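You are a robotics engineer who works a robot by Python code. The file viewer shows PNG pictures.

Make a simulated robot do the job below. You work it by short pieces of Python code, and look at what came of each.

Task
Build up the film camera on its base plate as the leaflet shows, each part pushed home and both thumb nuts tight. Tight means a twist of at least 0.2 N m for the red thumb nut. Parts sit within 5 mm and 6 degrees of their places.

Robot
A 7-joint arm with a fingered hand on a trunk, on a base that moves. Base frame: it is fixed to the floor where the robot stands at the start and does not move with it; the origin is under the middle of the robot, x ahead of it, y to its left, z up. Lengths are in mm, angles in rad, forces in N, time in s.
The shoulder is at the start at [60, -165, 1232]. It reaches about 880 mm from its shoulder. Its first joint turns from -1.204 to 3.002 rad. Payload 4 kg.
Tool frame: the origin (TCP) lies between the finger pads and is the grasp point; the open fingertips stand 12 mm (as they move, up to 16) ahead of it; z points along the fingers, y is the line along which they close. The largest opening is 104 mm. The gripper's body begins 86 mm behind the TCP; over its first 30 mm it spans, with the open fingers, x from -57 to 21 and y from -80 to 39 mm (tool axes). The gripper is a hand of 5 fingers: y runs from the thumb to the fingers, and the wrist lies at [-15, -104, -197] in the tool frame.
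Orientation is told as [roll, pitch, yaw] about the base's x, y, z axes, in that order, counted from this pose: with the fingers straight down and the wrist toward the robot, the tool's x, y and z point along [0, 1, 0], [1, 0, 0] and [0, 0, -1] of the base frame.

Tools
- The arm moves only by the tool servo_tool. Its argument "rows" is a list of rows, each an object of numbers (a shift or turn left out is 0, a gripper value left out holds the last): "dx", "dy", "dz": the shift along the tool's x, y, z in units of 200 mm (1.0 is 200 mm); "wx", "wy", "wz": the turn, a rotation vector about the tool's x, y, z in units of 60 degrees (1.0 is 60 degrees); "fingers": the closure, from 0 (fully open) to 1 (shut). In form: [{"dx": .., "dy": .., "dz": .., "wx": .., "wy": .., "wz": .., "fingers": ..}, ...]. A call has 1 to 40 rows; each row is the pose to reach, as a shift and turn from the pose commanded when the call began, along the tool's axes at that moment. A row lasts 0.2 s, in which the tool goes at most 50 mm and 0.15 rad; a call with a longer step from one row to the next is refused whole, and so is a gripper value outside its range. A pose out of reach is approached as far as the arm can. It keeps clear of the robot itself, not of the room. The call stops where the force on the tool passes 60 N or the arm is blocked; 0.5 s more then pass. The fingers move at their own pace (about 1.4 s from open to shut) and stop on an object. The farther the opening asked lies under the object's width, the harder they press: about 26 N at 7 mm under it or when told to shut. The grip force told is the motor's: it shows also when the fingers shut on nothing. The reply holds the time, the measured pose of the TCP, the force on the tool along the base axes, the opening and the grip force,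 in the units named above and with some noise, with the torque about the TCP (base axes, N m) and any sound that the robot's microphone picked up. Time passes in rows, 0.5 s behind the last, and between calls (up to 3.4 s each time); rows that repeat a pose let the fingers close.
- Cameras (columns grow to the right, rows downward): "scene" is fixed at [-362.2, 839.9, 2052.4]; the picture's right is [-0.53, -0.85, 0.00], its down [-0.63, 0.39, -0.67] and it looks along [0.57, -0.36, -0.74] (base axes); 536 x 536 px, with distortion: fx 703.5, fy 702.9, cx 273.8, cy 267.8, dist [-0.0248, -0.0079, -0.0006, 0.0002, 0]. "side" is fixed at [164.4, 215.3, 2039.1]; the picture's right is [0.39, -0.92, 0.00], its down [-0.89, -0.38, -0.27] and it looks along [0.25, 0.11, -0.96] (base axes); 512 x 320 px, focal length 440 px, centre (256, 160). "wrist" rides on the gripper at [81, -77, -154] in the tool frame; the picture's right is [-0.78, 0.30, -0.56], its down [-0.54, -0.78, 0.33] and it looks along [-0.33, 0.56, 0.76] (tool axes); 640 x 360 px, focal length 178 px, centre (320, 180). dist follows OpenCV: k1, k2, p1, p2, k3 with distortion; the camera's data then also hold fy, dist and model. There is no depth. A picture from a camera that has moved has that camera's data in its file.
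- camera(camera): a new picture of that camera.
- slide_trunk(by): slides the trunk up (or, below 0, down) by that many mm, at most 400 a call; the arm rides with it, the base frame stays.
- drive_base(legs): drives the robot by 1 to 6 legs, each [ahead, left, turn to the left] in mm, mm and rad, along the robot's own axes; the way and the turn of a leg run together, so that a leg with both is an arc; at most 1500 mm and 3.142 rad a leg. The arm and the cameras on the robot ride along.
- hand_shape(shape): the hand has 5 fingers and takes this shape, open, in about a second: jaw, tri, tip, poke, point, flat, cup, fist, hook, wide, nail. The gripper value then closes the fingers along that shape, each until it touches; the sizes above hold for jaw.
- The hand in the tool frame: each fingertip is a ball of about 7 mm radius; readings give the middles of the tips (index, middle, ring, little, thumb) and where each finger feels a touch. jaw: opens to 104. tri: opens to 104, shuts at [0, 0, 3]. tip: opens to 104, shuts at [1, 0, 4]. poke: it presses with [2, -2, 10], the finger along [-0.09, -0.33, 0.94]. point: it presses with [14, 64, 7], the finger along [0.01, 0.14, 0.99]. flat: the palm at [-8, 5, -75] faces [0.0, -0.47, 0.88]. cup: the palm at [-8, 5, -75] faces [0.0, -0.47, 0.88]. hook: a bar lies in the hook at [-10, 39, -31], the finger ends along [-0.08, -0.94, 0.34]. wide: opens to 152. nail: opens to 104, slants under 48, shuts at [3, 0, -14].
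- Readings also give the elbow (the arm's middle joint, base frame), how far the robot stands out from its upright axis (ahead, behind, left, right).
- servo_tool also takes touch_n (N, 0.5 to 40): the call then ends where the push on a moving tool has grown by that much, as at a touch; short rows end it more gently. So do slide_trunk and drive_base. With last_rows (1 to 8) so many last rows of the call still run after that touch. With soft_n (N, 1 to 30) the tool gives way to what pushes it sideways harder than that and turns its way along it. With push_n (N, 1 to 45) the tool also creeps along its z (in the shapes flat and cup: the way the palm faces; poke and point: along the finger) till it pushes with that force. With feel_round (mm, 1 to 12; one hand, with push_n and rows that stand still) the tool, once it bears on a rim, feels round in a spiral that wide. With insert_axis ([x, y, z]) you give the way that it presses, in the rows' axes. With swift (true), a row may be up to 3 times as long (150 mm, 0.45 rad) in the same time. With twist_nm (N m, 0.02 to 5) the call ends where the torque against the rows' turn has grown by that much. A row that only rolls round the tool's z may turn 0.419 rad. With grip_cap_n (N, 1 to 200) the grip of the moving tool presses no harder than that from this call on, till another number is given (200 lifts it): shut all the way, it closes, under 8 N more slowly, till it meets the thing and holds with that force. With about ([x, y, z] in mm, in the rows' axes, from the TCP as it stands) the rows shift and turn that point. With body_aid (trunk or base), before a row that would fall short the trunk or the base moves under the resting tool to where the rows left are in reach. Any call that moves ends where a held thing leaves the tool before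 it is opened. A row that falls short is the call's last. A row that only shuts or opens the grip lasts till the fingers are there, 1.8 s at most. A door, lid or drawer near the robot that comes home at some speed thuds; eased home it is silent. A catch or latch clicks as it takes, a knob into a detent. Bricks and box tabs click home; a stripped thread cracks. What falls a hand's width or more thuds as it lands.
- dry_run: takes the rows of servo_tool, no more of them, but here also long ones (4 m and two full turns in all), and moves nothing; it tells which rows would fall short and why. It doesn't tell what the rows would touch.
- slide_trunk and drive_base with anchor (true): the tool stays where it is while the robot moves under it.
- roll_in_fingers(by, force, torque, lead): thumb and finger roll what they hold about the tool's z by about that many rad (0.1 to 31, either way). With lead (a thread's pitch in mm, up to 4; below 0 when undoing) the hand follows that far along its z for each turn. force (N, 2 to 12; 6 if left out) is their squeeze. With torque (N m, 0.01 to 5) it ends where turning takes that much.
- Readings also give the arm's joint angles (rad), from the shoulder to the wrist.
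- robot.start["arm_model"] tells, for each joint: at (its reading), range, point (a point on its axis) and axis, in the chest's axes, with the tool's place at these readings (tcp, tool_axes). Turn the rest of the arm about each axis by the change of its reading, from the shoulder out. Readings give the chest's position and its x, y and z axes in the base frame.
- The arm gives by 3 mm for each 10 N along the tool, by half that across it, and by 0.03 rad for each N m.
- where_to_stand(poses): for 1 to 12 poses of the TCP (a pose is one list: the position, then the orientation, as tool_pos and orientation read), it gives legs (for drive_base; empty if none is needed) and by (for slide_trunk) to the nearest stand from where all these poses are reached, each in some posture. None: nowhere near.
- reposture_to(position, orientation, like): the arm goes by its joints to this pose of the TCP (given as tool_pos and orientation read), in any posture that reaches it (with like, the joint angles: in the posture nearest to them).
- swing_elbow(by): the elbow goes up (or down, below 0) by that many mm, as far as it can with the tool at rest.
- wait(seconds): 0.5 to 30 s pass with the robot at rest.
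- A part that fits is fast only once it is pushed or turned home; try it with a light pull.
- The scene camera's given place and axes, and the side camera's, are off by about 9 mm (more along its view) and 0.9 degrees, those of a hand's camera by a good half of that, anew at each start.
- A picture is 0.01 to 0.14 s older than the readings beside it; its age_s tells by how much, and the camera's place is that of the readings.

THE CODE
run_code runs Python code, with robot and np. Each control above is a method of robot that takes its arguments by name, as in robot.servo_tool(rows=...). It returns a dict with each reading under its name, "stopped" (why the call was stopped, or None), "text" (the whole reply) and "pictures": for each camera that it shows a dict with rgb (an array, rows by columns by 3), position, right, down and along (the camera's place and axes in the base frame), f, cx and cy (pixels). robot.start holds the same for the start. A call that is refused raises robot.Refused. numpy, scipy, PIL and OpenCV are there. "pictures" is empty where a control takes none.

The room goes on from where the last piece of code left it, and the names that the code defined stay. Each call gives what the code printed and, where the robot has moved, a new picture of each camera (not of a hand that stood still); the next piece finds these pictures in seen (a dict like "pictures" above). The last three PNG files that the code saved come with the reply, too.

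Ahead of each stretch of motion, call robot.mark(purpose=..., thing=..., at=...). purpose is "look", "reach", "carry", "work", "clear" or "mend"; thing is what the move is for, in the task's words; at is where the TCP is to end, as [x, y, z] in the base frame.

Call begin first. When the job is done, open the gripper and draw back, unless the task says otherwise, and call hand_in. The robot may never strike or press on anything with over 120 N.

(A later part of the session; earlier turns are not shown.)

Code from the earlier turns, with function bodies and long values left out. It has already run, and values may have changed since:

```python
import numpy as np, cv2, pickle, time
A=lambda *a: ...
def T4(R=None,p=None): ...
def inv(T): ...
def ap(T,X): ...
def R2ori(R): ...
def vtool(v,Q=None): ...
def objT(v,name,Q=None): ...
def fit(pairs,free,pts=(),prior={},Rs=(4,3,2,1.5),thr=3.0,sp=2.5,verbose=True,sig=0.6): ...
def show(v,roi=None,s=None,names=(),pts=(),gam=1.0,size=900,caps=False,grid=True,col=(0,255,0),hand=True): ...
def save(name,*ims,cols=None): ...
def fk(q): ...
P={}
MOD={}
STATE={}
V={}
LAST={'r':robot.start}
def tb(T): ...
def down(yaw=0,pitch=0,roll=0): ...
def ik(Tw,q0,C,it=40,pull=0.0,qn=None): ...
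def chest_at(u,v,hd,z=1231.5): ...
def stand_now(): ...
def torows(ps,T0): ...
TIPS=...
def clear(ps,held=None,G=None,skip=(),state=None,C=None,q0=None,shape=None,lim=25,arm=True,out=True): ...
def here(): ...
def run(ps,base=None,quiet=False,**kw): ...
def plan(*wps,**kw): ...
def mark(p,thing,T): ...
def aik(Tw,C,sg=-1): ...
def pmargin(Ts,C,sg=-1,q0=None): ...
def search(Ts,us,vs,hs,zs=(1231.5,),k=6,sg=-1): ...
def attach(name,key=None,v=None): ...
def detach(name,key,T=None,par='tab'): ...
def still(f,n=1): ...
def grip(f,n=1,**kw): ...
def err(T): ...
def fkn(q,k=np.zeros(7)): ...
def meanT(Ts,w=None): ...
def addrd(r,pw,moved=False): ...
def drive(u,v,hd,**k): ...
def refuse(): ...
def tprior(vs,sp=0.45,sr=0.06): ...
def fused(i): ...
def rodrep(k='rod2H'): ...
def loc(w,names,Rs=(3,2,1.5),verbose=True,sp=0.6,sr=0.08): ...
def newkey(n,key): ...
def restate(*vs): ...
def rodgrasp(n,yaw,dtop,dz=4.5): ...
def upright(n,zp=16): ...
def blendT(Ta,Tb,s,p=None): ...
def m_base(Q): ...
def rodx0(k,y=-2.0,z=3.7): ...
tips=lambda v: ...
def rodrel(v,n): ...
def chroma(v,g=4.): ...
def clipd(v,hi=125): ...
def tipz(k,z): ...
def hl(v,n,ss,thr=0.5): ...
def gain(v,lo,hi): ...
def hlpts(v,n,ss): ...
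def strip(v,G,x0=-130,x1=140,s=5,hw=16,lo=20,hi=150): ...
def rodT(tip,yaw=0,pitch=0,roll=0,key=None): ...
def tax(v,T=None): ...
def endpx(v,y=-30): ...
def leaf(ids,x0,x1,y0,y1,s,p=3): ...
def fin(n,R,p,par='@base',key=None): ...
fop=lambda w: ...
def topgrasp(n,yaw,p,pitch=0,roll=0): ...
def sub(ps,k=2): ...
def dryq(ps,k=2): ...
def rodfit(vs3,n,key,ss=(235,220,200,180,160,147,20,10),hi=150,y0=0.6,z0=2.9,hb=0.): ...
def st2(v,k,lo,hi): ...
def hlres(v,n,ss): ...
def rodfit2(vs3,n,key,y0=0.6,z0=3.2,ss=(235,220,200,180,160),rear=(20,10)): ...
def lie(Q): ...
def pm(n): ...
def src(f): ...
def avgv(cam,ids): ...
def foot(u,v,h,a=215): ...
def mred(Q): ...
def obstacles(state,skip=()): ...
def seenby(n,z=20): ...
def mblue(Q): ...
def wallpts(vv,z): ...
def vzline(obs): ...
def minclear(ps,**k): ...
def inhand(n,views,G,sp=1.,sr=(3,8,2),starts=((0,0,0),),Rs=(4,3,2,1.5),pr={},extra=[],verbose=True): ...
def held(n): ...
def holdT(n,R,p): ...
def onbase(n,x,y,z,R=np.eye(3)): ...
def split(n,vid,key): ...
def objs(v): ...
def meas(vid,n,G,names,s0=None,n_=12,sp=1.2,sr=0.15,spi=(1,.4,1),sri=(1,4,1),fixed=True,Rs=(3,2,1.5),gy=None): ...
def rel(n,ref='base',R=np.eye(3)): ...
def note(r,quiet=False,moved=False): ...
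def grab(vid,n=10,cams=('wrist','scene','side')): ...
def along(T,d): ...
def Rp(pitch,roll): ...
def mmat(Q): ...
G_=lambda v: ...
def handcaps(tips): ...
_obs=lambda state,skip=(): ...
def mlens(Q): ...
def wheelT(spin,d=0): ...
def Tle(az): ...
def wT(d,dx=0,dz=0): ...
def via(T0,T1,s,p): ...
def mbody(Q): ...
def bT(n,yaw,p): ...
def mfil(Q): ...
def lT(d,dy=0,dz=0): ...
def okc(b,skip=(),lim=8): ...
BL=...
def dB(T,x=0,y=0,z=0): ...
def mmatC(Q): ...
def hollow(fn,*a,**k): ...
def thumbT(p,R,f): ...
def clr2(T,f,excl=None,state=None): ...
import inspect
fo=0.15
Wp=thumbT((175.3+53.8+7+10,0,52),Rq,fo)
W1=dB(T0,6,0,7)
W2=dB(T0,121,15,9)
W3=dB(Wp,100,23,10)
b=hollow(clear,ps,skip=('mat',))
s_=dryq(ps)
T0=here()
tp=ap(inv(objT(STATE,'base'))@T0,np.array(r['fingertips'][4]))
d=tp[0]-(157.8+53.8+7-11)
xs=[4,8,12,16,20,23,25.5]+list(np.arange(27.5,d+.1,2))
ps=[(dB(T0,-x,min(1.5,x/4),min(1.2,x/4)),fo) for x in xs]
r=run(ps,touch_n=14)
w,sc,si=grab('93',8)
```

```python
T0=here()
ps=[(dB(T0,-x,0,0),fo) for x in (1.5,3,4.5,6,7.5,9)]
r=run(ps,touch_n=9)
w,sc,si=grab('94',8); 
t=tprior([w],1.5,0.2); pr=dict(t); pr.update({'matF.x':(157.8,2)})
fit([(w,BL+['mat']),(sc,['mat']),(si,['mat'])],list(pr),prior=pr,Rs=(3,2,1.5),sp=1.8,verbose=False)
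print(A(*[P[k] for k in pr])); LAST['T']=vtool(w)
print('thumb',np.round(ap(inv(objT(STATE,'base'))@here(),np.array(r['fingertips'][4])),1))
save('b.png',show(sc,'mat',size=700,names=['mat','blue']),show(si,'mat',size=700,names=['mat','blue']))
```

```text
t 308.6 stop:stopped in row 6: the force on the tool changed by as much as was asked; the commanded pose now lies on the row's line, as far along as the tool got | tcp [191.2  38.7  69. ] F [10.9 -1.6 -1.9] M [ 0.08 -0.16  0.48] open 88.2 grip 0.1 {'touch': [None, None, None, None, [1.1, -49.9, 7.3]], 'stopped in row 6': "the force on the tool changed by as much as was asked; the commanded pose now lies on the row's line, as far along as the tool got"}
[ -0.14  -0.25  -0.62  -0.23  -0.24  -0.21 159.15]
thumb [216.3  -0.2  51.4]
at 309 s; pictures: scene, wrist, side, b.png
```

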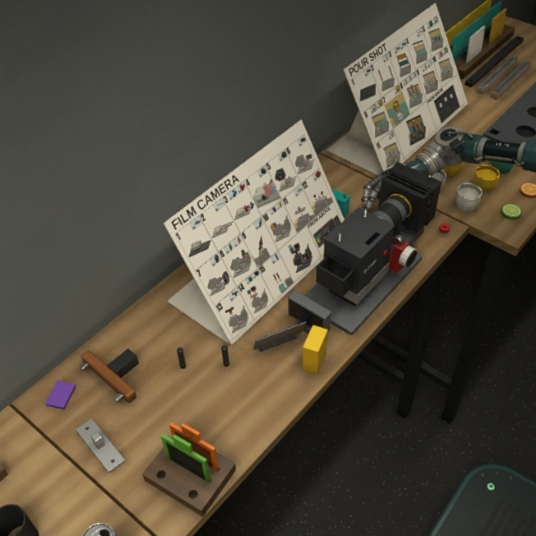

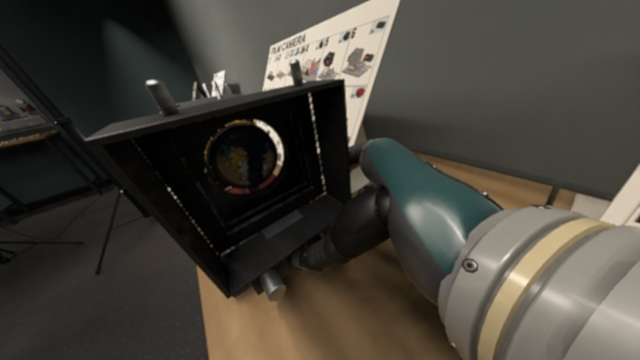

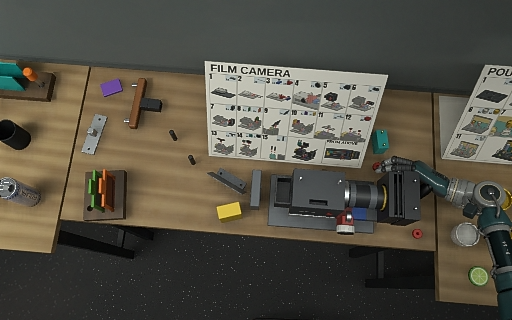

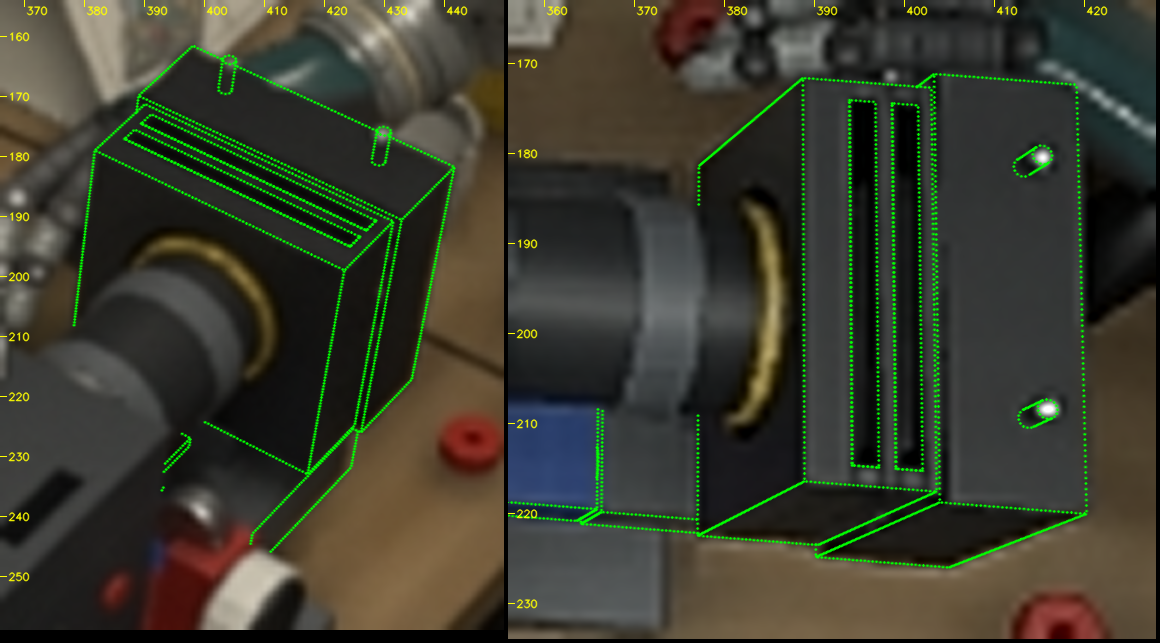

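```python
print({k:np.round(v,1).tolist() if not isinstance(v,dict) else v for k,v in TIPS.items()})
print(STATE)
for n in STATE:
    if n[:2] in ('or','gr','ra','tr'): pm(n)
print(stand_now())
ids=[k for k in V if k[:2]=='wr']; print(ids)
```

```text
{'jaw': [[[6.0, 59.0, 3.0], [-11.0, 59.0, 4.0], [-28.0, 60.0, 0.0], [-43.0, 57.0, -19.0], [0.0, -60.0, 2.0]], [[6.0, 7.0, 4.0], [-11.0, 7.0, 4.0], [-27.0, 8.0, 0.0], [-42.0, 10.0, -12.0], [0.0, -8.0, 3.0]]], 'tri': [[[7.9, 57.0, 3.6], [-9.3, 59.4, 4.2], [-25.6, -6.9, -53.0], [-37.7, -9.2, -56.6], [0.0, -58.6, 1.6]], [[7.9, 7.0, 4.0], [-9.3, 7.0, 4.0], [-25.6, -6.9, -53.0], [-37.7, -9.2, -56.6], [0.0, -8.0, 3.0]]]}
{'table': 'table0', 'leaf': 'leaf0', 'base': 'base0', 'body': 'bodyF', 'yel': 'yel0', 'pur': 'pur0', 'rack': 'rack1', 'rod1': 'rod1F', 'rod2': 'rod2F', 'green': 'green1', 'orange': 'orange1', 'top': 'top0', 'lens': 'lensF', 'ant1': 'ant10', 'ant2': 'ant20', 'wheel': 'wheelF', 'nut1': 'nut10', 'nut2': 'nut20', 'red': 'redF', 'blue': 'blueF', 'mat': 'matF', 'handle': 'handle0', 'flag': 'flag0', 'teal': 'teal0', 'mon': 'mon1', 'leaf2': 'leaf20'}
rack rack1 [-547.1  -28.     0. ] [0.  0.  7.6]
   box [-51.8  51.8 -64.8  64.8   0.   27.1] 
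green green1 [-547.4  -27.8  105.1] [0.2 0.  7.4]
   box [ -2.9   2.9 -46.6  46.6 -95.    0. ] 
   box [ -2.9   2.9 -17.5  17.5   0.   24. ] 
orange orange1 [-522.6  -24.3  104.9] [0.1 0.1 7.5]
   box [ -2.9   2.9 -46.6  46.6 -95.    0. ] 
   box [ -2.9   2.9 -17.5  17.5   0.   24. ] 
(np.float64(15.068525833990991), np.float64(-547.8673206379385), np.float64(92.17834923758228), np.float64(1266.0))
['wr0', 'wr1', 'wr2', 'wr3', 'wr4', 'wr5', 'wr6', 'wr7', 'wr8', 'wr9', 'wr10', 'wr11', 'wr12', 'wr13', 'wr14', 'wr150', 'wr151', 'wr16', 'wr17', 'wr18', 'wr19', 'wr20', 'wr21', 'wr22', 'wr23', 'wr24', 'wr25', 'wr26', 'wr27', 'wr28', 'wr31', 'wr32', 'wr33', 'wr34', 'wr35', 'wr36', 'wr37', 'wr38', 'wr39', 'wr40', 'wr41', 'wr42', 'wr43', 'wr44', 'wr45', 'wr46', 'wr47', 'wr48', 'wr49', 'wr50', 'wr51', 'wr52', 'wr53', 'wr54', 'wr55', 'wr56', 'wr57', 'wr58', 'wr59', 'wr60', 'wr61', 'wr62', 'wr63', 'wr64', 'wr65', 'wr66', 'wr67', 'wr68', 'wr69', 'wr70', 'wr71', 'wr72', 'wr73', 'wr74', 'wr75', 'wr76', 'wr77', 'wr78', 'wr79', 'wr80', 'wr81', 'wr82', 'wr83', 'wr84', 'wr85', 'wr86', 'wr87', 'wr88', 'wr89', 'wr90', 'wr91', 'wr92', 'wr93', 'wr94']
at 309 s; pictures: none, as the robot has not moved
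```

```python
print(MOD['leaf'](P)[0][2], np.round(tb(objT(STATE,'leaf')),2))
ids=[k for k in V if k[:2]=='wr' and k not in ('wr150','wr151')]
print(seenby('orange'))
M=MOD['leaf'](P)[0]; print(np.round(M[1][:3,3],1))
c=M[1][:3,3]; h=M[2]
im=leaf(ids,c[0]-h[0],c[0]+h[0],c[1]-h[1],c[1]+h[1],3.6)
from PIL import Image
Image.fromarray(im).save('l.png'); print(im.shape)
```

```text
[210.69 150.49   1.  ] [[   1.      0.01   -0.01 -285.2 ]
 [  -0.01    0.5    -0.87  105.77]
 [  -0.      0.87    0.5     3.69]
 [   0.      0.      0.      1.  ]]
[('wr5', 269), ('wr6', 205), ('wr7', 230), ('wr8', 230), ('wr9', 259), ('wr33', 101), ('wr34', 101), ('wr35', 229), ('wr36', 303), ('wr37', 301), ('wr50', 18), ('wr53', 169), ('wr54', 169), ('wr56', 8), ('wr57', 12), ('wr58', 46), ('wr59', 60), ('wr64', 58), ('wr66', 19), ('wr67', 5), ('wr68', 43), ('wr69', 167), ('wr70', 34), ('wr71', 5), ('wr72', 12), ('wr75', 354), ('wr76', 481), ('wr77', 107), ('wr78', 63), ('wr79', 67), ('wr85', 42), ('wr86', 40), ('wr87', 32), ('wr88', 29), ('wr89', 40), ('wr90', 40), ('wr91', 41)]
[210.7 150.5  -1. ]
px/mm [0.86 1.08 1.38]
(1083, 1516, 3)
at 309 s; pictures: l.png
```

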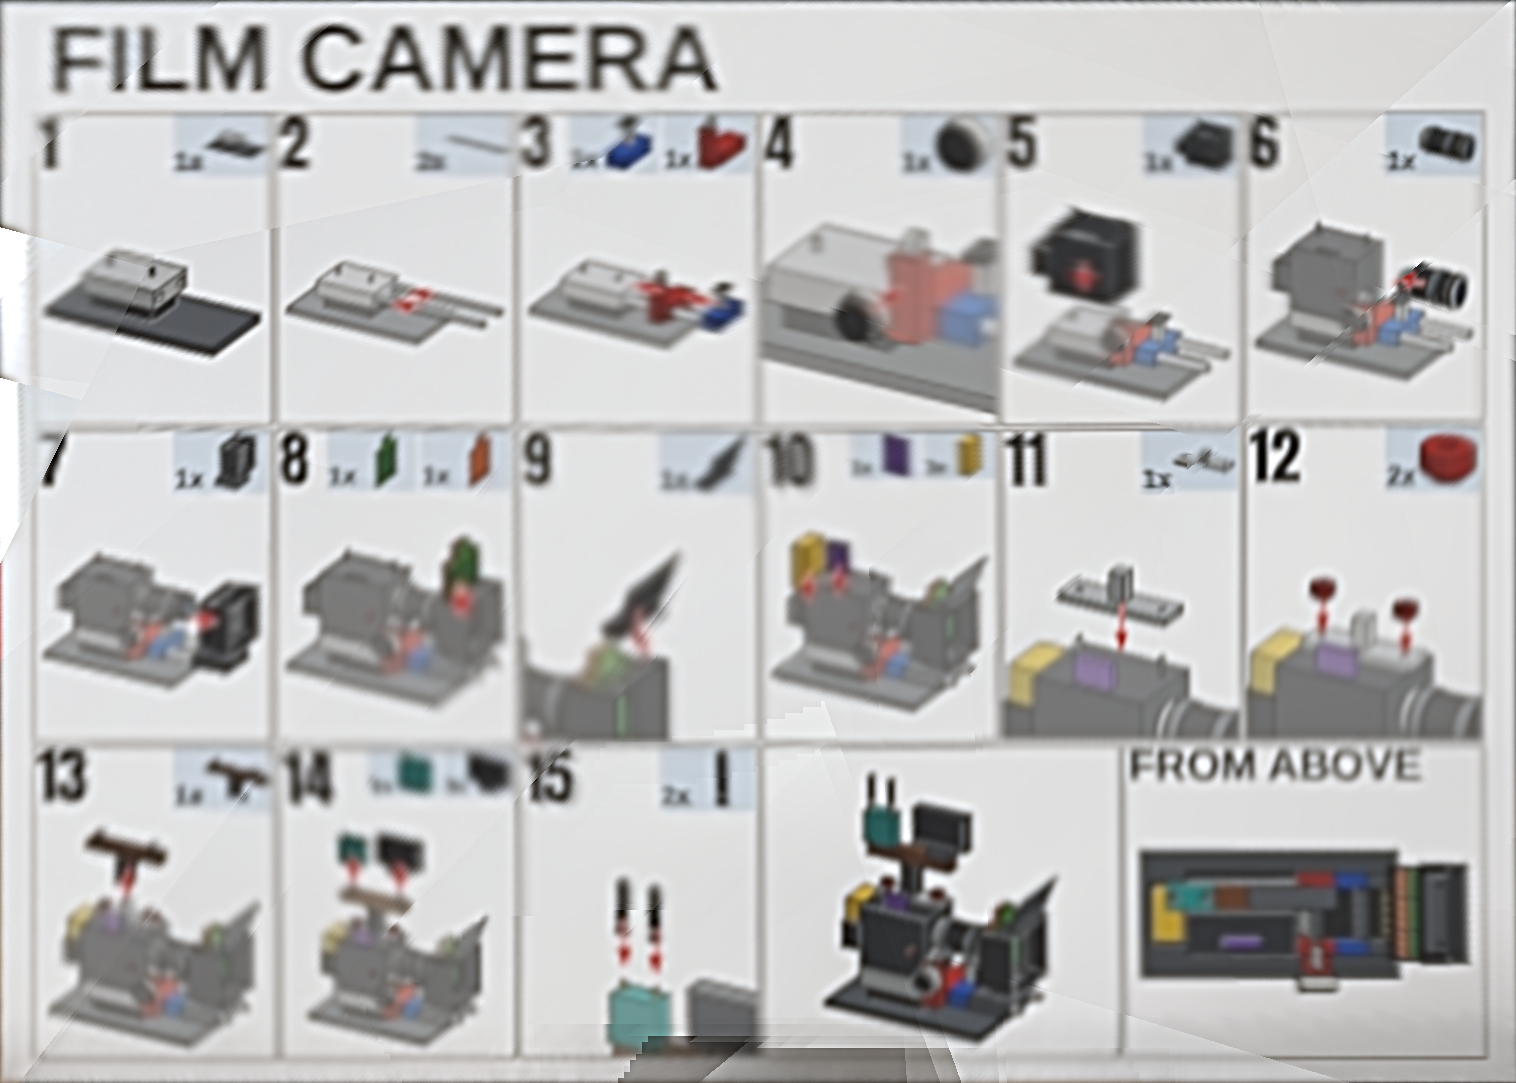

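```python
save('a.png',show(V['wr76'],'orange',size=700,names=['orange','green']),show(V['wr75'],'orange',size=700,names=[]),show(V['wr36'],'orange',size=700,names=[]),show(V['wr37'],'orange',size=700,names=[]),cols=2)
```

```text
at 309 s; pictures: a.png
```

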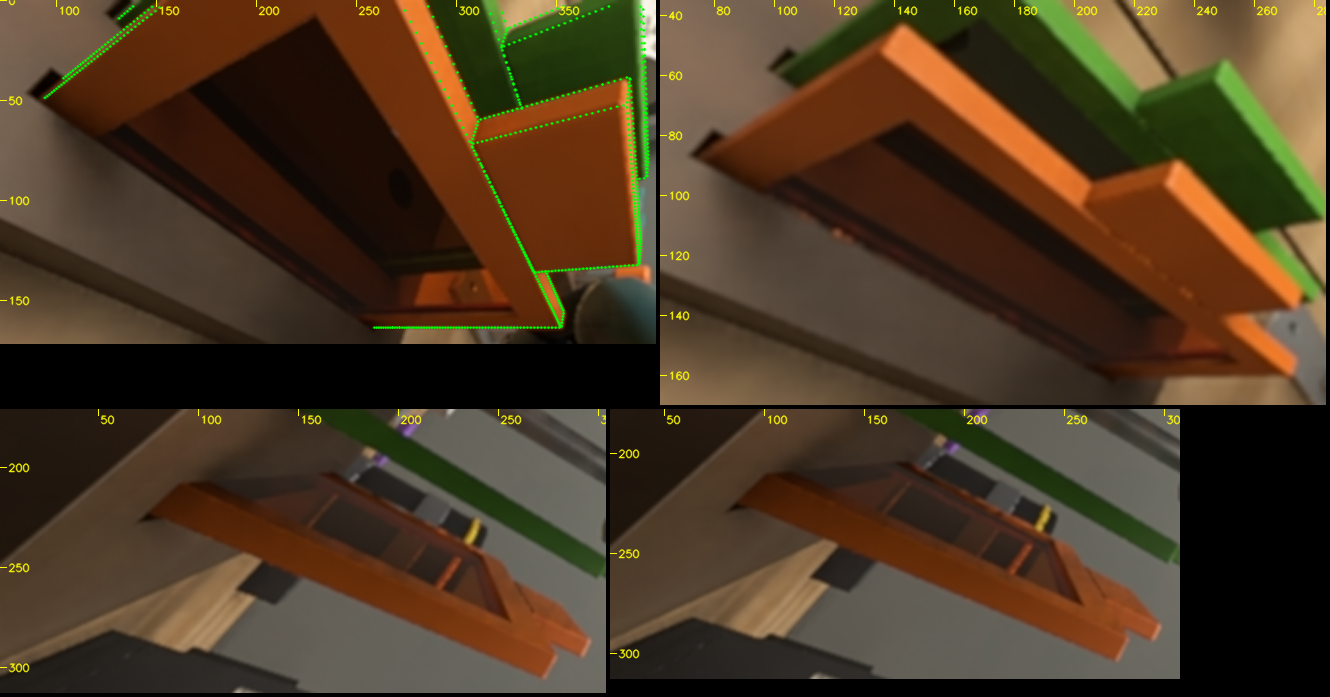

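```python
Go=topgrasp('orange',0,(0,0,15)); Gg=topgrasp('green',0,(0,0,15))
Mt=objT(STATE,'mat')
Po=Mt@T4(down(0),(15.25,0,143.6+15)); Pg=Mt@T4(down(0),(26.25,0,143.6+15))
Ts=[Go,Gg,dB(Gg,0,0,110),Po,Pg,dB(Pg,0,0,115)]
search(Ts,[-450,-400,-350,-300,-250],[-560,-520,-480,-440],[80,92,104],zs=(1266,1330))
```

```text
-9.00 u-250 v-440 h104 z1330 | -9.00 u-250 v-440 h104 z1266 | -9.00 u-250 v-440 h92 z1330 | -9.00 u-250 v-440 h92 z1266 | -9.00 u-250 v-440 h80 z1330 | -9.00 u-250 v-440 h80 z1266
at 309 s; pictures: none, as the robot has not moved
```

```python
for st in [(-370,-530,92,1266),(-350,-450,92,1266),(-300,-450,92,1330),(-300,-450,92,1400)]:
    C=chest_at(*st); print(st)
    for T in Ts:
        m=pmargin([T],C); print('   ',np.round(tb(T)[:3,3]),m if np.ndim(m)==0 else [np.round(a,2) for a in m])
print(robot.where_to_stand(poses=[list(T[:3,3])+list(R2ori(T[:3,:3])) for T in Ts])['text'][:600])
```

```text
(-370, -530, 92, 1266)
    [-523.  -24.  120.] 0.579944509953424
    [-547.  -28.  120.] 0.513456592692922
    [-547.  -28.  230.] 0.5136807991188594
    [175.  -4. 199.] 1.0274739017454624
    [186.  -4. 199.] 0.9784022668307434
    [186.  -4. 314.] 0.8186394370274211
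(-350, -450, 92, 1266)
    [-523.  -24.  120.] 0.48397310196490745
    [-547.  -28.  120.] 0.4152495386575803
    [-547.  -28.  230.] 0.42525544188632486
    [175.  -4. 199.] 0.7804370000786327
    [186.  -4. 199.] 0.7848141302943437
    [186.  -4. 314.] 0.7925254131871227
(-300, -450, 92, 1330)
    [-523.  -24.  120.] 0.3770790618334661
    [-547.  -28.  120.] 0.3037200985231126
    [-547.  -28.  230.] 0.28835581522256076
    [175.  -4. 199.] 0.6848764873788658
    [186.  -4. 199.] 0.7185430134841606
    [186.  -4. 314.] 0.7034532772704056
(-300, -450, 92, 1400)
    [-523.  -24.  120.] 0.38177931753174793
    [-547.  -28.  120.] 0.30675124531994374
    [-547.  -28.  230.] 0.29785639560706884
    [175.  -4. 199.] 0.7536690097550849
    [186.  -4. 199.] 0.7871389949732821
    [186.  -4. 314.] 0.6981213895087544
legs: [[150.0, 225.0, 0.0]]
by: 0.0
at 309 s; pictures: scene, wrist, side
```

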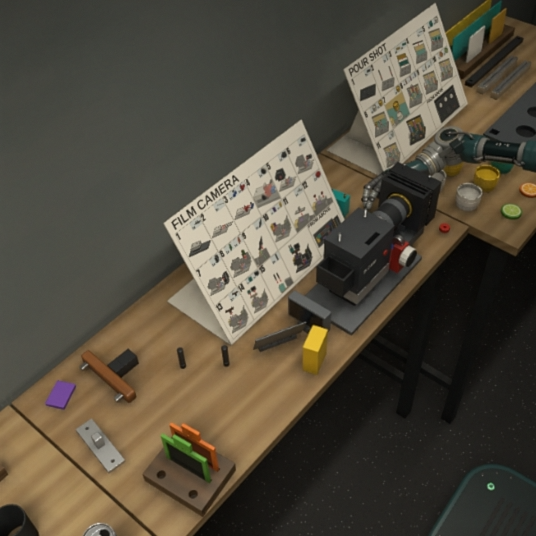

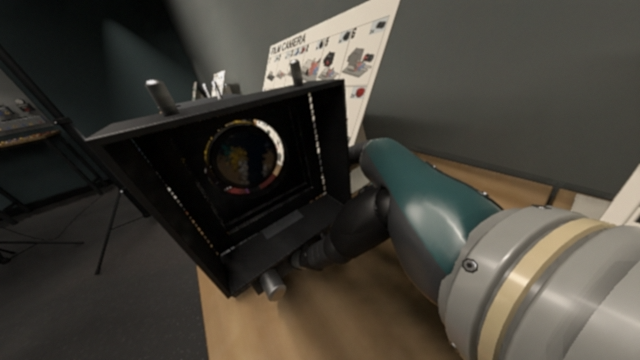

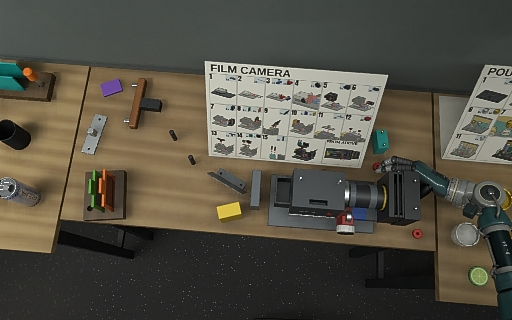

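```python
T0=here(); u0,v0,h0,z0=stand_now()
C0=chest_at(u0,v0,h0,z0); C1=chest_at(-370,-535,92,z0)
Tpre=dB(Go,0,0,125)
Tend=C0@inv(C1)@Tpre; print(np.round(tb(Tend)[:3,3]))
W1=dB(T0,42,4,3); W2=via(T0,Tend,0.35,(250,35,170)); W3=via(T0,Tend,0.75,(190,5,275)); W4=via(T0,Tend,1,(20,-25,275))
ps=plan((W1,0.2,20),(W2,0.3),(W3,0.3),(W4,0.3),(Tend,0.3),blend=40)
clr2.ob=hollow(obstacles,STATE)
print(len(ps),np.array([clr2(T,f)[0] for T,f in ps]))
b=clear(ps[4:]); s_=dryq(ps); print(s_)
if s_=='OK' and okc(b,lim=8):
    mark('clear','matte box',Tend); r=run(ps)
    mark('reach','orange filter',Go)
    r=note(robot.hand_shape(shape='tip')); LAST['f']=0; print(r['fingertips'])
    drive(-370,-535,92)
```

```text
[-139.  -38.  245.]
18 [ -2.9  -9.2   2.5   3.1  -3.1 -10.8  -8.   11.3  27.9  51.6  44.3  42.9  51.5  45.6  43.5  60.8  83.1  91.3]
clear(14): mat -25(thumb@1) | ik err 0.705, margins [0.39 0.48 0.   0.38 1.49 0.94 0.  ], qend [ 2.13  0.08 -2.04  1.77  1.36 -1.07  1.68]
4:joint 3, 7 at its end  13.0/0.052
at 309 s; pictures: scene, wrist, side
```

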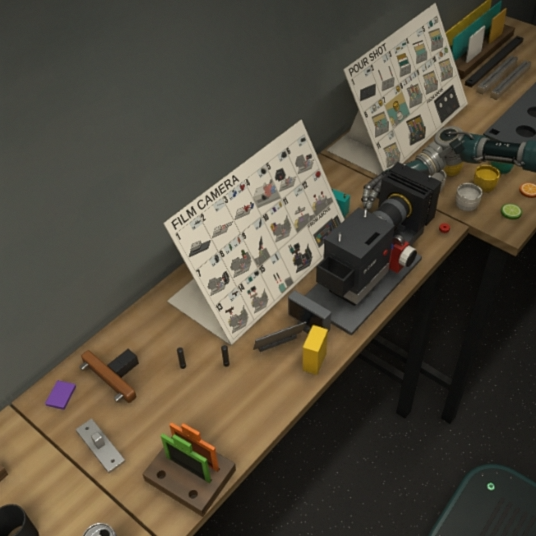

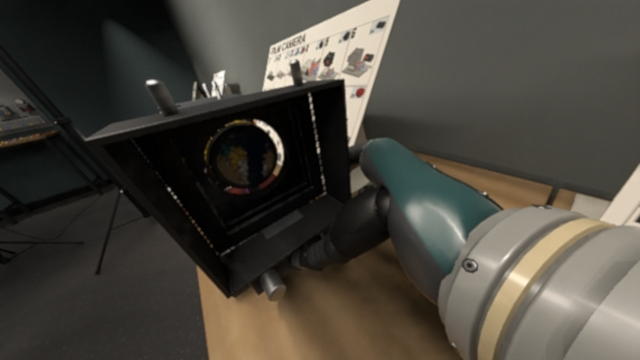

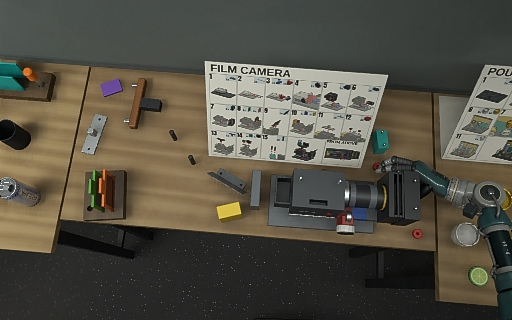

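```python
am=robot.start['arm_model']
print([np.round(j['range'],2).tolist() for j in am['joints']] if 'joints' in am else am)
print(LAST['r']['joint angles'])
print(list(V['wr76'].keys()))
for k in ['wr60','wr69','wr75','wr76','wr78','wr80','wr83','wr84','wr85','wr86','wr88','wr90']:
    v=V[k]; q=v.get('q'); print(k,None if q is None else np.round(q,2), np.round(tb(vtool(v))[:3,3]), np.round(tb(vtool(v))[:3,2],2))
for sg in (-1,1):
    s=aik(Tend,C0,sg); print(sg,np.round(s[0],2) if isinstance(s,tuple) else np.round(s,2)[:3])
```

```text
{'at': [2.46667, -0.23911, -1.20428, 1.73189, 1.8682, -1.82265, 2.05408], 'range': [[-1.15192, 2.96706], [-0.40143, 2.56563], [-2.56563, 2.56563], [0.03491, 2.51327], [-2.86234, 2.86234], [-2.00713, 2.00713], [-3.00197, 3.00197]], 'point': [[58.4, -95.1, 0.0], [58.4, -165.1, 0.0], [120.3, -141.0, 77.4], [256.2, -66.5, 259.1], [214.6, 28.9, 267.0], [103.7, 215.4, 251.4], [136.8, 215.5, 207.5]], 'axis': [[0.0, -1.0, -0.0001], [0.7815, 0.0001, -0.6239], [0.6061, 0.2367, 0.7593], [-0.6767, -0.3482, 0.6487], [-0.5097, 0.8574, -0.0715], [0.7062, 0.4644, 0.5344], [0.6029, 0.0012, -0.7978]], 'slides': [False, False, False, False, False, False, False], 'tcp': [208.4, 230.7, 54.3], 'tool_axes': [[-0.0006, 1.0, 0.0011], [1.0, 0.0006, 0.0013], [0.0013, 0.0011, -1.0]]}
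[0.764, 0.84, -0.915, 1.009, -0.648, 1.11, 2.304]
['id', 'cam', 'img', 'f', 'fy', 'cx', 'cy', 'dist', 'state', 'r', 'T', 'psd', 'tool', 'caps', 'mask', 'sm']
wr60 None [245. 290.  79.] [-0.15 -0.06 -0.99]
wr69 None [-403.   18.  147.] [-0.  0. -1.]
wr75 None [-511.   88.  127.] [ 0.08  0.56 -0.82]
wr76 None [-520.   95.   54.] [ 0.08  0.57 -0.82]
wr78 None [150.   5. 249.] [-0.82  0.   -0.57]
wr80 None [275. 160. 184.] [-0.01  0.06 -1.  ]
wr83 None [275. 159. 139.] [-0.    0.05 -1.  ]
wr84 None [280. 160. 146.] [-0.13  0.81 -0.58]
wr85 None [263.  -2. 172.] [-0.82  0.22 -0.53]
wr86 None [261.  -0. 170.] [-0.86  0.26 -0.45]
wr88 None [248.  -1. 170.] [-0.88  0.25 -0.4 ]
wr90 None [175.  -0. 172.] [-0.89  0.25 -0.39]
-1 [[ 2.61 -0.37 -2.58  1.77  2.03 -0.37  1.55]
 [ 2.57 -0.31 -2.53  1.77  1.89 -0.44  1.63]
 [ 2.52 -0.24 -2.47  1.77  1.79 -0.52  1.68]
 [ 2.47 -0.18 -2.42  1.77  1.7  -0.61  1.7 ]
 [ 2.41 -0.13 -2.36  1.77  1.63 -0.69  1.72]
 [ 2.35 -0.07 -2.29  1.77  1.56 -0.77  1.72]
 [ 2.29 -0.02 -2.23  1.77  1.5  -0.85  1.72]
 [ 2.23  0.02 -2.16  1.77  1.44 -0.94  1.71]
 [ 2.16  0.06 -2.08  1.77  1.39 -1.02  1.69]
 [ 2.09  0.1  -2.01  1.77  1.34 -1.1   1.67]
 [ 2.02  0.13 -1.93  1.77  1.28 -1.18  1.65]
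 [ 1.94  0.16 -1.85  1.77  1.23 -1.26  1.62]
 [ 1.87  0.18 -1.77  1.77  1.17 -1.34  1.59]
 [ 1.79  0.19 -1.69  1.77  1.11 -1.41  1.55]
 [ 1.71  0.19 -1.6   1.77  1.06 -1.49  1.51]
 [ 1.63  0.19 -1.52  1.77  0.99 -1.56  1.47]
 [ 1.55  0.19 -1.43  1.77  0.93 -1.63  1.42]
 [ 1.47  0.17 -1.35  1.77  0.86 -1.69  1.37]
 [ 1.39  0.15 -1.27  1.77  0.79 -1.75  1.31]
 [ 1.32  0.12 -1.19  1.77  0.71 -1.81  1.25]
 [ 1.25  0.09 -1.11  1.77  0.63 -1.86  1.18]
 [ 1.18  0.06 -1.04  1.77  0.55 -1.91  1.11]
 [ 1.11  0.01 -0.97  1.77  0.45 -1.95  1.03]
 [ 1.05 -0.03 -0.9   1.77  0.36 -1.98  0.95]
 [ 0.99 -0.09 -0.83  1.77  0.26 -2.    0.86]
 [ 0.93 -0.14 -0.77  1.77  0.16 -2.02  0.77]
 [ 0.88 -0.2  -0.71  1.77  0.05 -2.03  0.68]
 [ 0.82 -0.26 -0.65  1.77 -0.05 -2.03  0.59]
 [ 0.78 -0.32 -0.6   1.77 -0.16 -2.02  0.5 ]
 [ 0.73 -0.39 -0.54  1.77 -0.26 -2.01  0.41]
 [ 0.69 -0.46 -0.49  1.77 -0.36 -1.98  0.32]
 [ 0.65 -0.53 -0.44  1.77 -0.45 -1.95  0.24]
 [ 0.61 -0.6  -0.39  1.77 -0.54 -1.91  0.16]
 [ 0.58 -0.67 -0.35  1.77 -0.63 -1.86  0.09]
 [ 0.54 -0.75 -0.3   1.77 -0.71 -1.81  0.02]
 [ 0.51 -0.82 -0.25  1.77 -0.79 -1.75 -0.04]
 [ 0.49 -0.9  -0.2   1.77 -0.86 -1.69 -0.1 ]
 [ 0.46 -0.98 -0.15  1.77 -0.93 -1.63 -0.15]
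 [ 0.44 -1.06 -0.1   1.77 -0.99 -1.56 -0.2 ]
 [ 0.43 -1.13 -0.04  1.77 -1.05 -1.49 -0.24]
 [ 0.43 -1.21  0.03  1.77 -1.11 -1.41 -0.28]
 [ 0.45 -1.29  0.12  1.77 -1.17 -1.34 -0.32]
 [ 0.51 -1.37  0.24  1.77 -1.23 -1.26 -0.35]
 [ 0.68 -1.44  0.48  1.77 -1.28 -1.18 -0.38]
 [ 1.25 -1.5   1.12  1.77 -1.33 -1.1  -0.4 ]
 [ 2.32 -1.49  2.26  1.77 -1.39 -1.02 -0.42]
 [ 2.74 -1.42  2.74  1.77 -1.44 -0.94 -0.44]
 [ 2.87 -1.35  2.94  1.77 -1.5  -0.86 -0.45]
 [ 2.91 -1.27  3.05  1.77 -1.56 -0.77 -0.45]
 [ 2.93 -1.19  3.13  1.77 -1.63 -0.69 -0.45]
 [ 2.92 -1.11 -3.09  1.77 -1.7  -0.61 -0.44]
 [ 2.91 -1.04 -3.03  1.77 -1.79 -0.53 -0.41]
 [ 2.89 -0.96 -2.98  1.77 -1.89 -0.44 -0.36]
 [ 2.86 -0.88 -2.93  1.77 -2.03 -0.37 -0.28]
 [ 2.84 -0.8  -2.88  1.77 -2.22 -0.3  -0.15]
 [ 2.81 -0.73 -2.83  1.77 -2.5  -0.24  0.07]
 [ 2.77 -0.65 -2.78  1.77 -2.9  -0.2   0.42]
 [ 2.74 -0.58 -2.74  1.77  2.91 -0.2   0.84]
 [ 2.7  -0.51 -2.69  1.77  2.51 -0.24  1.19]
 [ 2.66 -0.44 -2.64  1.77  2.22 -0.3   1.41]]
1 [[ 2.61 -0.37 -2.58  1.77 -1.11  0.37 -1.59]
 [ 2.57 -0.31 -2.53  1.77 -1.25  0.44 -1.51]
 [ 2.52 -0.24 -2.47  1.77 -1.35  0.52 -1.46]
 [ 2.47 -0.18 -2.42  1.77 -1.44  0.61 -1.44]
 [ 2.41 -0.13 -2.36  1.77 -1.51  0.69 -1.42]
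 [ 2.35 -0.07 -2.29  1.77 -1.58  0.77 -1.42]
 [ 2.29 -0.02 -2.23  1.77 -1.64  0.85 -1.43]
 [ 2.23  0.02 -2.16  1.77 -1.7   0.94 -1.44]
 [ 2.16  0.06 -2.08  1.77 -1.75  1.02 -1.45]
 [ 2.09  0.1  -2.01  1.77 -1.81  1.1  -1.47]
 [ 2.02  0.13 -1.93  1.77 -1.86  1.18 -1.5 ]
 [ 1.94  0.16 -1.85  1.77 -1.91  1.26 -1.52]
 [ 1.87  0.18 -1.77  1.77 -1.97  1.34 -1.55]
 [ 1.79  0.19 -1.69  1.77 -2.03  1.41 -1.59]
 [ 1.71  0.19 -1.6   1.77 -2.09  1.49 -1.63]
 [ 1.63  0.19 -1.52  1.77 -2.15  1.56 -1.67]
 [ 1.55  0.19 -1.43  1.77 -2.21  1.63 -1.72]
 [ 1.47  0.17 -1.35  1.77 -2.28  1.69 -1.77]
 [ 1.39  0.15 -1.27  1.77 -2.35  1.75 -1.83]
 [ 1.32  0.12 -1.19  1.77 -2.43  1.81 -1.89]
 [ 1.25  0.09 -1.11  1.77 -2.51  1.86 -1.96]
 [ 1.18  0.06 -1.04  1.77 -2.6   1.91 -2.03]
 [ 1.11  0.01 -0.97  1.77 -2.69  1.95 -2.11]
 [ 1.05 -0.03 -0.9   1.77 -2.78  1.98 -2.19]
 [ 0.99 -0.09 -0.83  1.77 -2.88  2.   -2.28]
 [ 0.93 -0.14 -0.77  1.77 -2.98  2.02 -2.37]
 [ 0.88 -0.2  -0.71  1.77 -3.09  2.03 -2.46]
 [ 0.82 -0.26 -0.65  1.77  3.09  2.03 -2.55]
 [ 0.78 -0.32 -0.6   1.77  2.99  2.02 -2.64]
 [ 0.73 -0.39 -0.54  1.77  2.88  2.01 -2.73]
 [ 0.69 -0.46 -0.49  1.77  2.78  1.98 -2.82]
 [ 0.65 -0.53 -0.44  1.77  2.69  1.95 -2.9 ]
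 [ 0.61 -0.6  -0.39  1.77  2.6   1.91 -2.98]
 [ 0.58 -0.67 -0.35  1.77  2.51  1.86 -3.06]
 [ 0.54 -0.75 -0.3   1.77  2.43  1.81 -3.12]
 [ 0.51 -0.82 -0.25  1.77  2.35  1.75  3.1 ]
 [ 0.49 -0.9  -0.2   1.77  2.28  1.69  3.04]
 [ 0.46 -0.98 -0.15  1.77  2.21  1.63  2.99]
 [ 0.44 -1.06 -0.1   1.77  2.15  1.56  2.94]
 [ 0.43 -1.13 -0.04  1.77  2.09  1.49  2.9 ]
 [ 0.43 -1.21  0.03  1.77  2.03  1.41  2.86]
 [ 0.45 -1.29  0.12  1.77  1.97  1.34  2.82]
 [ 0.51 -1.37  0.24  1.77  1.92  1.26  2.79]
 [ 0.68 -1.44  0.48  1.77  1.86  1.18  2.76]
 [ 1.25 -1.5   1.12  1.77  1.81  1.1   2.74]
 [ 2.32 -1.49  2.26  1.77  1.75  1.02  2.72]
 [ 2.74 -1.42  2.74  1.77  1.7   0.94  2.71]
 [ 2.87 -1.35  2.94  1.77  1.64  0.86  2.69]
 [ 2.91 -1.27  3.05  1.77  1.58  0.77  2.69]
 [ 2.93 -1.19  3.13  1.77  1.52  0.69  2.69]
 [ 2.92 -1.11 -3.09  1.77  1.44  0.61  2.71]
 [ 2.91 -1.04 -3.03  1.77  1.36  0.53  2.73]
 [ 2.89 -0.96 -2.98  1.77  1.25  0.44  2.78]
 [ 2.86 -0.88 -2.93  1.77  1.11  0.37  2.86]
 [ 2.84 -0.8  -2.88  1.77  0.92  0.3   2.99]
 [ 2.81 -0.73 -2.83  1.77  0.64  0.24 -3.07]
 [ 2.77 -0.65 -2.78  1.77  0.24  0.2  -2.72]
 [ 2.74 -0.58 -2.74  1.77 -0.23  0.2  -2.3 ]
 [ 2.7  -0.51 -2.69  1.77 -0.64  0.24 -1.95]
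 [ 2.66 -0.44 -2.64  1.77 -0.92  0.3  -1.73]]
at 309 s; pictures: none, as the robot has not moved
```

```python
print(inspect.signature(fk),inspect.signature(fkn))
q0=np.array(LAST['r']['joint angles']); C0=chest_at(*stand_now())
def FK(q,C):
    o=fk(q,C); 
    return o[0] if isinstance(o,tuple) else o
o=fk(q0,C0); print(type(o), [np.shape(a) for a in o] if isinstance(o,tuple) else np.shape(o))
print(np.round(tb(FK(q0,C0)),2)) 
```

```text
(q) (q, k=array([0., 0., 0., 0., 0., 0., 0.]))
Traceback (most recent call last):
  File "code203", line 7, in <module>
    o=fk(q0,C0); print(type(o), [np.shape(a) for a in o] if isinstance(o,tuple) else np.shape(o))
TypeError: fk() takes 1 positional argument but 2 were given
at 309 s; pictures: none, as the robot has not moved
```

```python
o=fk(q0); print(type(o), [np.shape(a) for a in o] if isinstance(o,(tuple,list)) else np.shape(o))
def FK(q,C):
    o=fk(q); o=o[0] if isinstance(o,(tuple,list)) else o
    return C@o
print(np.round(tb(FK(q0,C0)),2)); print(np.round(tb(here()),2))
o=ik(dB(here(),45,0,30),q0,C0); print(o)
```

```text
<class 'tuple'> [(4, 4), (7, 3), (7, 3)]
[[ -0.42  -0.5   -0.76 195.87]
 [ -0.53   0.81  -0.24  37.13]
 [  0.74   0.3   -0.6   72.44]
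 [  0.     0.     0.     1.  ]]
[[ -0.42  -0.49  -0.76 193.37]
 [ -0.53   0.81  -0.23  38.56]
 [  0.74   0.31  -0.6   69.52]
 [  0.     0.     0.     1.  ]]
(array([ 0.8 ,  0.89, -0.9 ,  0.95, -0.63,  1.21,  2.31]), np.float64(0.00011967838683176524))
at 309 s; pictures: none, as the robot has not moved
```

```python
T0=here()
W1=dB(T0,40,5,2); W2=dB(T0,62,8,60); W3=dB(T0,72,0,170)
psA=plan((W1,0.2,20),(W2,0.25),(W3,0.3),blend=25)
print(len(psA),np.array([clr2(T,f)[0] for T,f in psA]))
q=q0
for T,f in psA: q,e=ik(T,q,C0)
print(np.round(q,2),e)
S=aik(Tend,C0,-1)
for j in (6,9,12):
    q1=S[j]; pj=[(FK(q+(q1-q)*s,C0),0.3) for s in np.linspace(0,1,21)[1:]]
    print(np.round(q1,2),[np.round(tb(T)[:3,3]).astype(int).tolist() for T,f in pj[::3]]); print(np.array([clr2(T,f)[0] for T,f in pj]))
    rows=torows(sub(psA,2)+pj,here())
    print(robot.dry_run(rows=rows)['text'][:400])
```

```text
8 [ 1.8 10.4 16.4 16.  14.3 28.1 48.8 57.4]
[ 0.99  1.05 -0.88  1.12 -0.65  1.26  2.58] 0.0004887103040749708
Traceback (most recent call last):
  File "code205", line 11, in <module>
    q1=S[j]; pj=[(FK(q+(q1-q)*s,C0),0.3) for s in np.linspace(0,1,21)[1:]]
       ~^^^
IndexError: tuple index out of range
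at 309 s; pictures: none, as the robot has not moved
```

```python
S=aik(Tend,C0,-1)[0]
for j in (6,9,12):
    q1=S[j]; pj=[(FK(q+(q1-q)*s,C0),0.3) for s in np.linspace(0,1,21)[1:]]
    print(np.round(q1,2),[np.round(tb(T)[:3,3]).astype(int).tolist() for T,f in pj[::3]]); print(np.array([clr2(T,f)[0] for T,f in pj]))
    rows=torows(sub(psA,2)+pj,here())
    print(robot.dry_run(rows=rows)['text'][:400])
```

```text
[ 2.29 -0.02 -2.23  1.77  1.5  -0.85  1.72] [[217, 60, 270], [82, 97, 367], [-42, 99, 441], [-154, 77, 465], [-235, 38, 426], [-251, -2, 342], [-180, -30, 261]]
[46.5 77.8 99.  99.  99.  99.  99.  99.  99.  99.  99.  99.  99.  99.  99.  99.  99.  99.  99.  91.3]
every row is in reach
fingertips at the last pose, as now bent (base frame): [[393.0, 322.0, 1111.0], [401.0, 306.0, 1111.0], [356.0, 265.0, 1171.0], [360.0, 254.0, 1177.0], [303.0, 270.0, 1113.0]]
[ 2.09  0.1  -2.01  1.77  1.34 -1.1   1.67] [[222, 63, 268], [103, 111, 358], [-6, 130, 427], [-107, 123, 450], [-188, 90, 418], [-217, 39, 343], [-171, -19, 264]]
[46.1 72.  99.  99.  99.  99.  99.  99.  99.  99.  99.  99.  99.  99.  99.  99.  99.  99.  99.  91.2]
every row is in reach
fingertips at the last pose, as now bent (base frame): [[393.0, 322.0, 1111.0], [401.0, 306.0, 1111.0], [356.0, 265.0, 1171.0], [360.0, 254.0, 1177.0], [304.0, 270.0, 1113.0]]
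[ 1.87  0.18 -1.77  1.77  1.17 -1.34  1.59] [[226, 65, 266], [120, 123, 348], [26, 155, 410], [-64, 160, 429], [-142, 132, 400], [-183, 71, 333], [-161, -10, 262]]
[45.3 67.1 99.  99.  99.  99.  99.  99.  99.  99.  99.  99.  99.  99.  99.  99.  99.  99.  99.  91.1]
every row is in reach
fingertips at the last pose, as now bent (base frame): [[393.0, 322.0, 1111.0], [401.0, 306.0, 1111.0], [356.0, 265.0, 1171.0], [360.0, 254.0, 1176.0], [304.0, 270.0, 1112.0]]
at 309 s; pictures: scene, wrist, side
```

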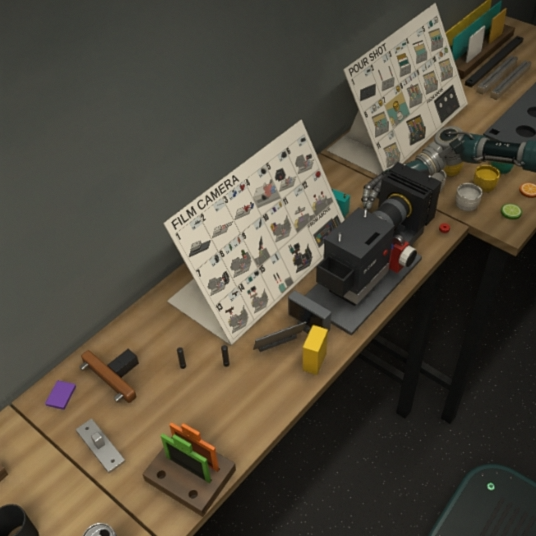

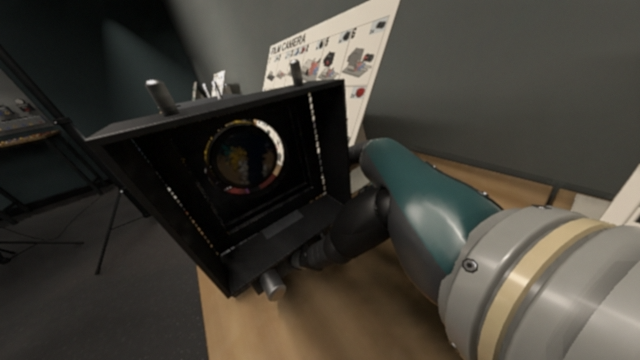

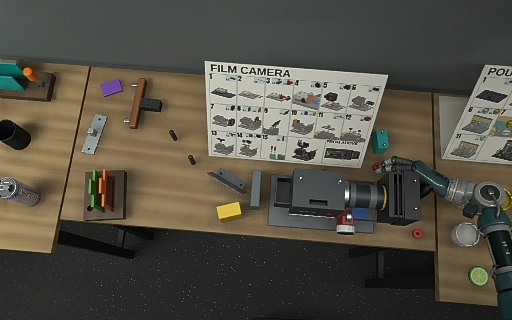

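```python
q1=S[9]; done=False
for k in (0.25,0.45,0.65):
    wps=[]
    for s in (0.2,0.4,0.6,0.8):
        T=FK(q+(q1-q)*s,C0); pl=W3[:3,3]*(1-s)+Tend[:3,3]*s+A(0,0,55*np.sin(np.pi*s)+20*(1-s))
        T[:3,3]=k*T[:3,3]+(1-k)*pl; wps.append((T,0.3))
    ps=plan((W1,0.2,20),(W2,0.25),(W3,0.3),*wps,(Tend,0.3),blend=30)
    print(k,len(ps),np.array([clr2(T,f)[0] for T,f in ps]))
    b=clear(ps,skip=('mat',)); s_=dryq(ps); print(s_)
    if s_=='OK' and okc(b,lim=8) and min(clr2(T,f)[0] for T,f in ps[1:])>5:
        mark('clear','matte box',Tend); r=run(ps); print(r['joint angles']); done=True; break
```

```text
0.25 25 [ -4.7  -9.4   0.2  -2.6  -6.  -11.   -9.6   8.   25.4  45.4  61.7  66.8  65.2  69.   77.2  85.3  85.9  84.7  81.4  78.9  78.6  80.6  84.8  89.5  91.3]
clear(25): rod1 16(thumb@0), lens 16(thumb@6), rod2 17(thumb@0) | ik err 0.002, margins [0.66 0.38 0.23 0.47 1.36 0.91 0.28], qend [ 2.29 -0.02 -2.22  1.77  1.5  -0.86  1.71]
OK
0.45 26 [ -5.1  -8.6   0.3  -0.8  -0.6 -11.2  -5.3  13.3  33.   54.1  71.6  68.8  69.9  75.5  84.1  94.1  90.   88.5  89.3  92.2  90.7  89.3  88.6  88.8  90.5  91.3]
clear(26): lens 15(thumb@5), rod1 15(thumb@0), rod2 17(thumb@0) | ik err 0.001, margins [0.66 0.38 0.22 0.52 1.36 0.91 0.27], qend [ 2.29 -0.02 -2.23  1.77  1.5  -0.86  1.71]
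OK
0.65 27 [ -5.4  -8.    1.6   2.8  -2.  -11.3  -1.4  18.1  39.7  61.8  75.8  74.8  78.6  86.   95.   99.   99.   97.7  97.4  98.3  99.   99.   98.2  95.6  92.6  91.4  91.3]
clear(27): lens 13(thumb@5), rod1 15(thumb@0), rod2 18(thumb@0) | ik err 0.001, margins [0.65 0.38 0.2  0.58 1.36 0.91 0.27], qend [ 2.3  -0.02 -2.23  1.77  1.5  -0.86  1.71]
OK
at 309 s; pictures: scene, wrist, side
```

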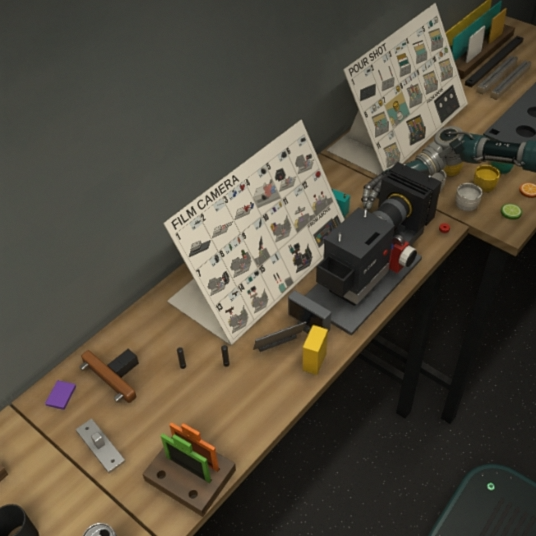

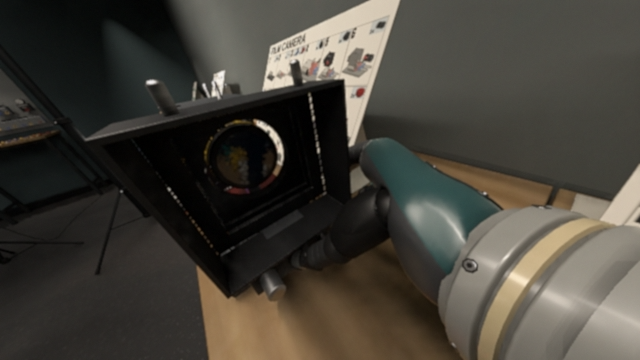

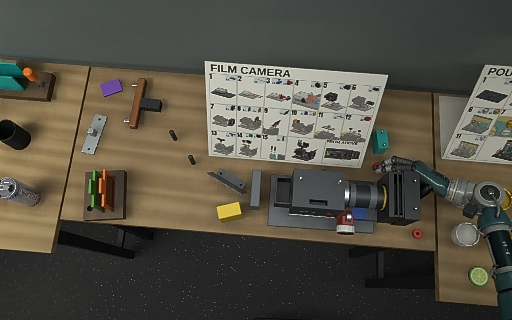

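```python
k=0.25; wps=[]
for s in (0.2,0.4,0.6,0.8):
    T=FK(q+(q1-q)*s,C0); pl=W3[:3,3]*(1-s)+Tend[:3,3]*s+A(0,0,45*np.sin(np.pi*s)+15*(1-s))
    T[:3,3]=k*T[:3,3]+(1-k)*pl; wps.append((T,0.3))
ps=plan((W1,0.2,20),(dB(T0,58,8,55),0.25),(dB(T0,60,4,150),0.3),*wps,(Tend,0.3))
cc=np.array([clr2(T,f)[0] for T,f in ps]); print(len(ps),cc)
b=clear(ps,skip=('mat',)); s_=dryq(ps); print(s_)
if s_=='OK' and okc(b,lim=8) and cc[1:].min()>4:
    mark('clear','matte box',Tend); r=run(ps); print(r['joint angles'])
    mark('reach','orange filter',Go)
    r=note(robot.hand_shape(shape='tip')); LAST['f']=0; print(r['fingertips'])
```

```text
25 [ 2.  14.3 17.2 17.4 16.2 25.6 26.3 31.9 51.5 74.4 82.3 76.6 73.1 90.8 99.  99.  98.3 95.2 92.1 90.2 89.6 90.2 90.2 90.9 91.3]
clear(25): rod1 12(thumb@0), rod2 17(thumb@0) | ik err 0.002, margins [0.65 0.37 0.28 0.49 1.35 0.77 0.32], qend [ 2.3  -0.03 -2.24  1.77  1.51 -0.85  1.71]
OK
t 314.9 stop:None | tcp [-139.3  -28.6  251.9] F [-0.3 -0.3  0.3] M [-0.02 -0.02 -0.01] open 71.8 grip 0.0 
[2.239, 0.044, -2.157, 1.754, 1.473, -0.929, 1.682]
t 315.8 stop:None | tcp [-140.4  -29.2  252. ] F [0.2 0.9 0.3] M [ 0.01 -0.03 -0.01] open 93.2 grip 0.0 
[[-0.2, 54.0, 3.8], [-9.2, -4.5, -42.8], [-25.2, -7.3, -55.7], [-36.5, -7.5, -61.7], [-0.3, -59.6, 1.4]]
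at 316 s; pictures: scene, wrist, side
```

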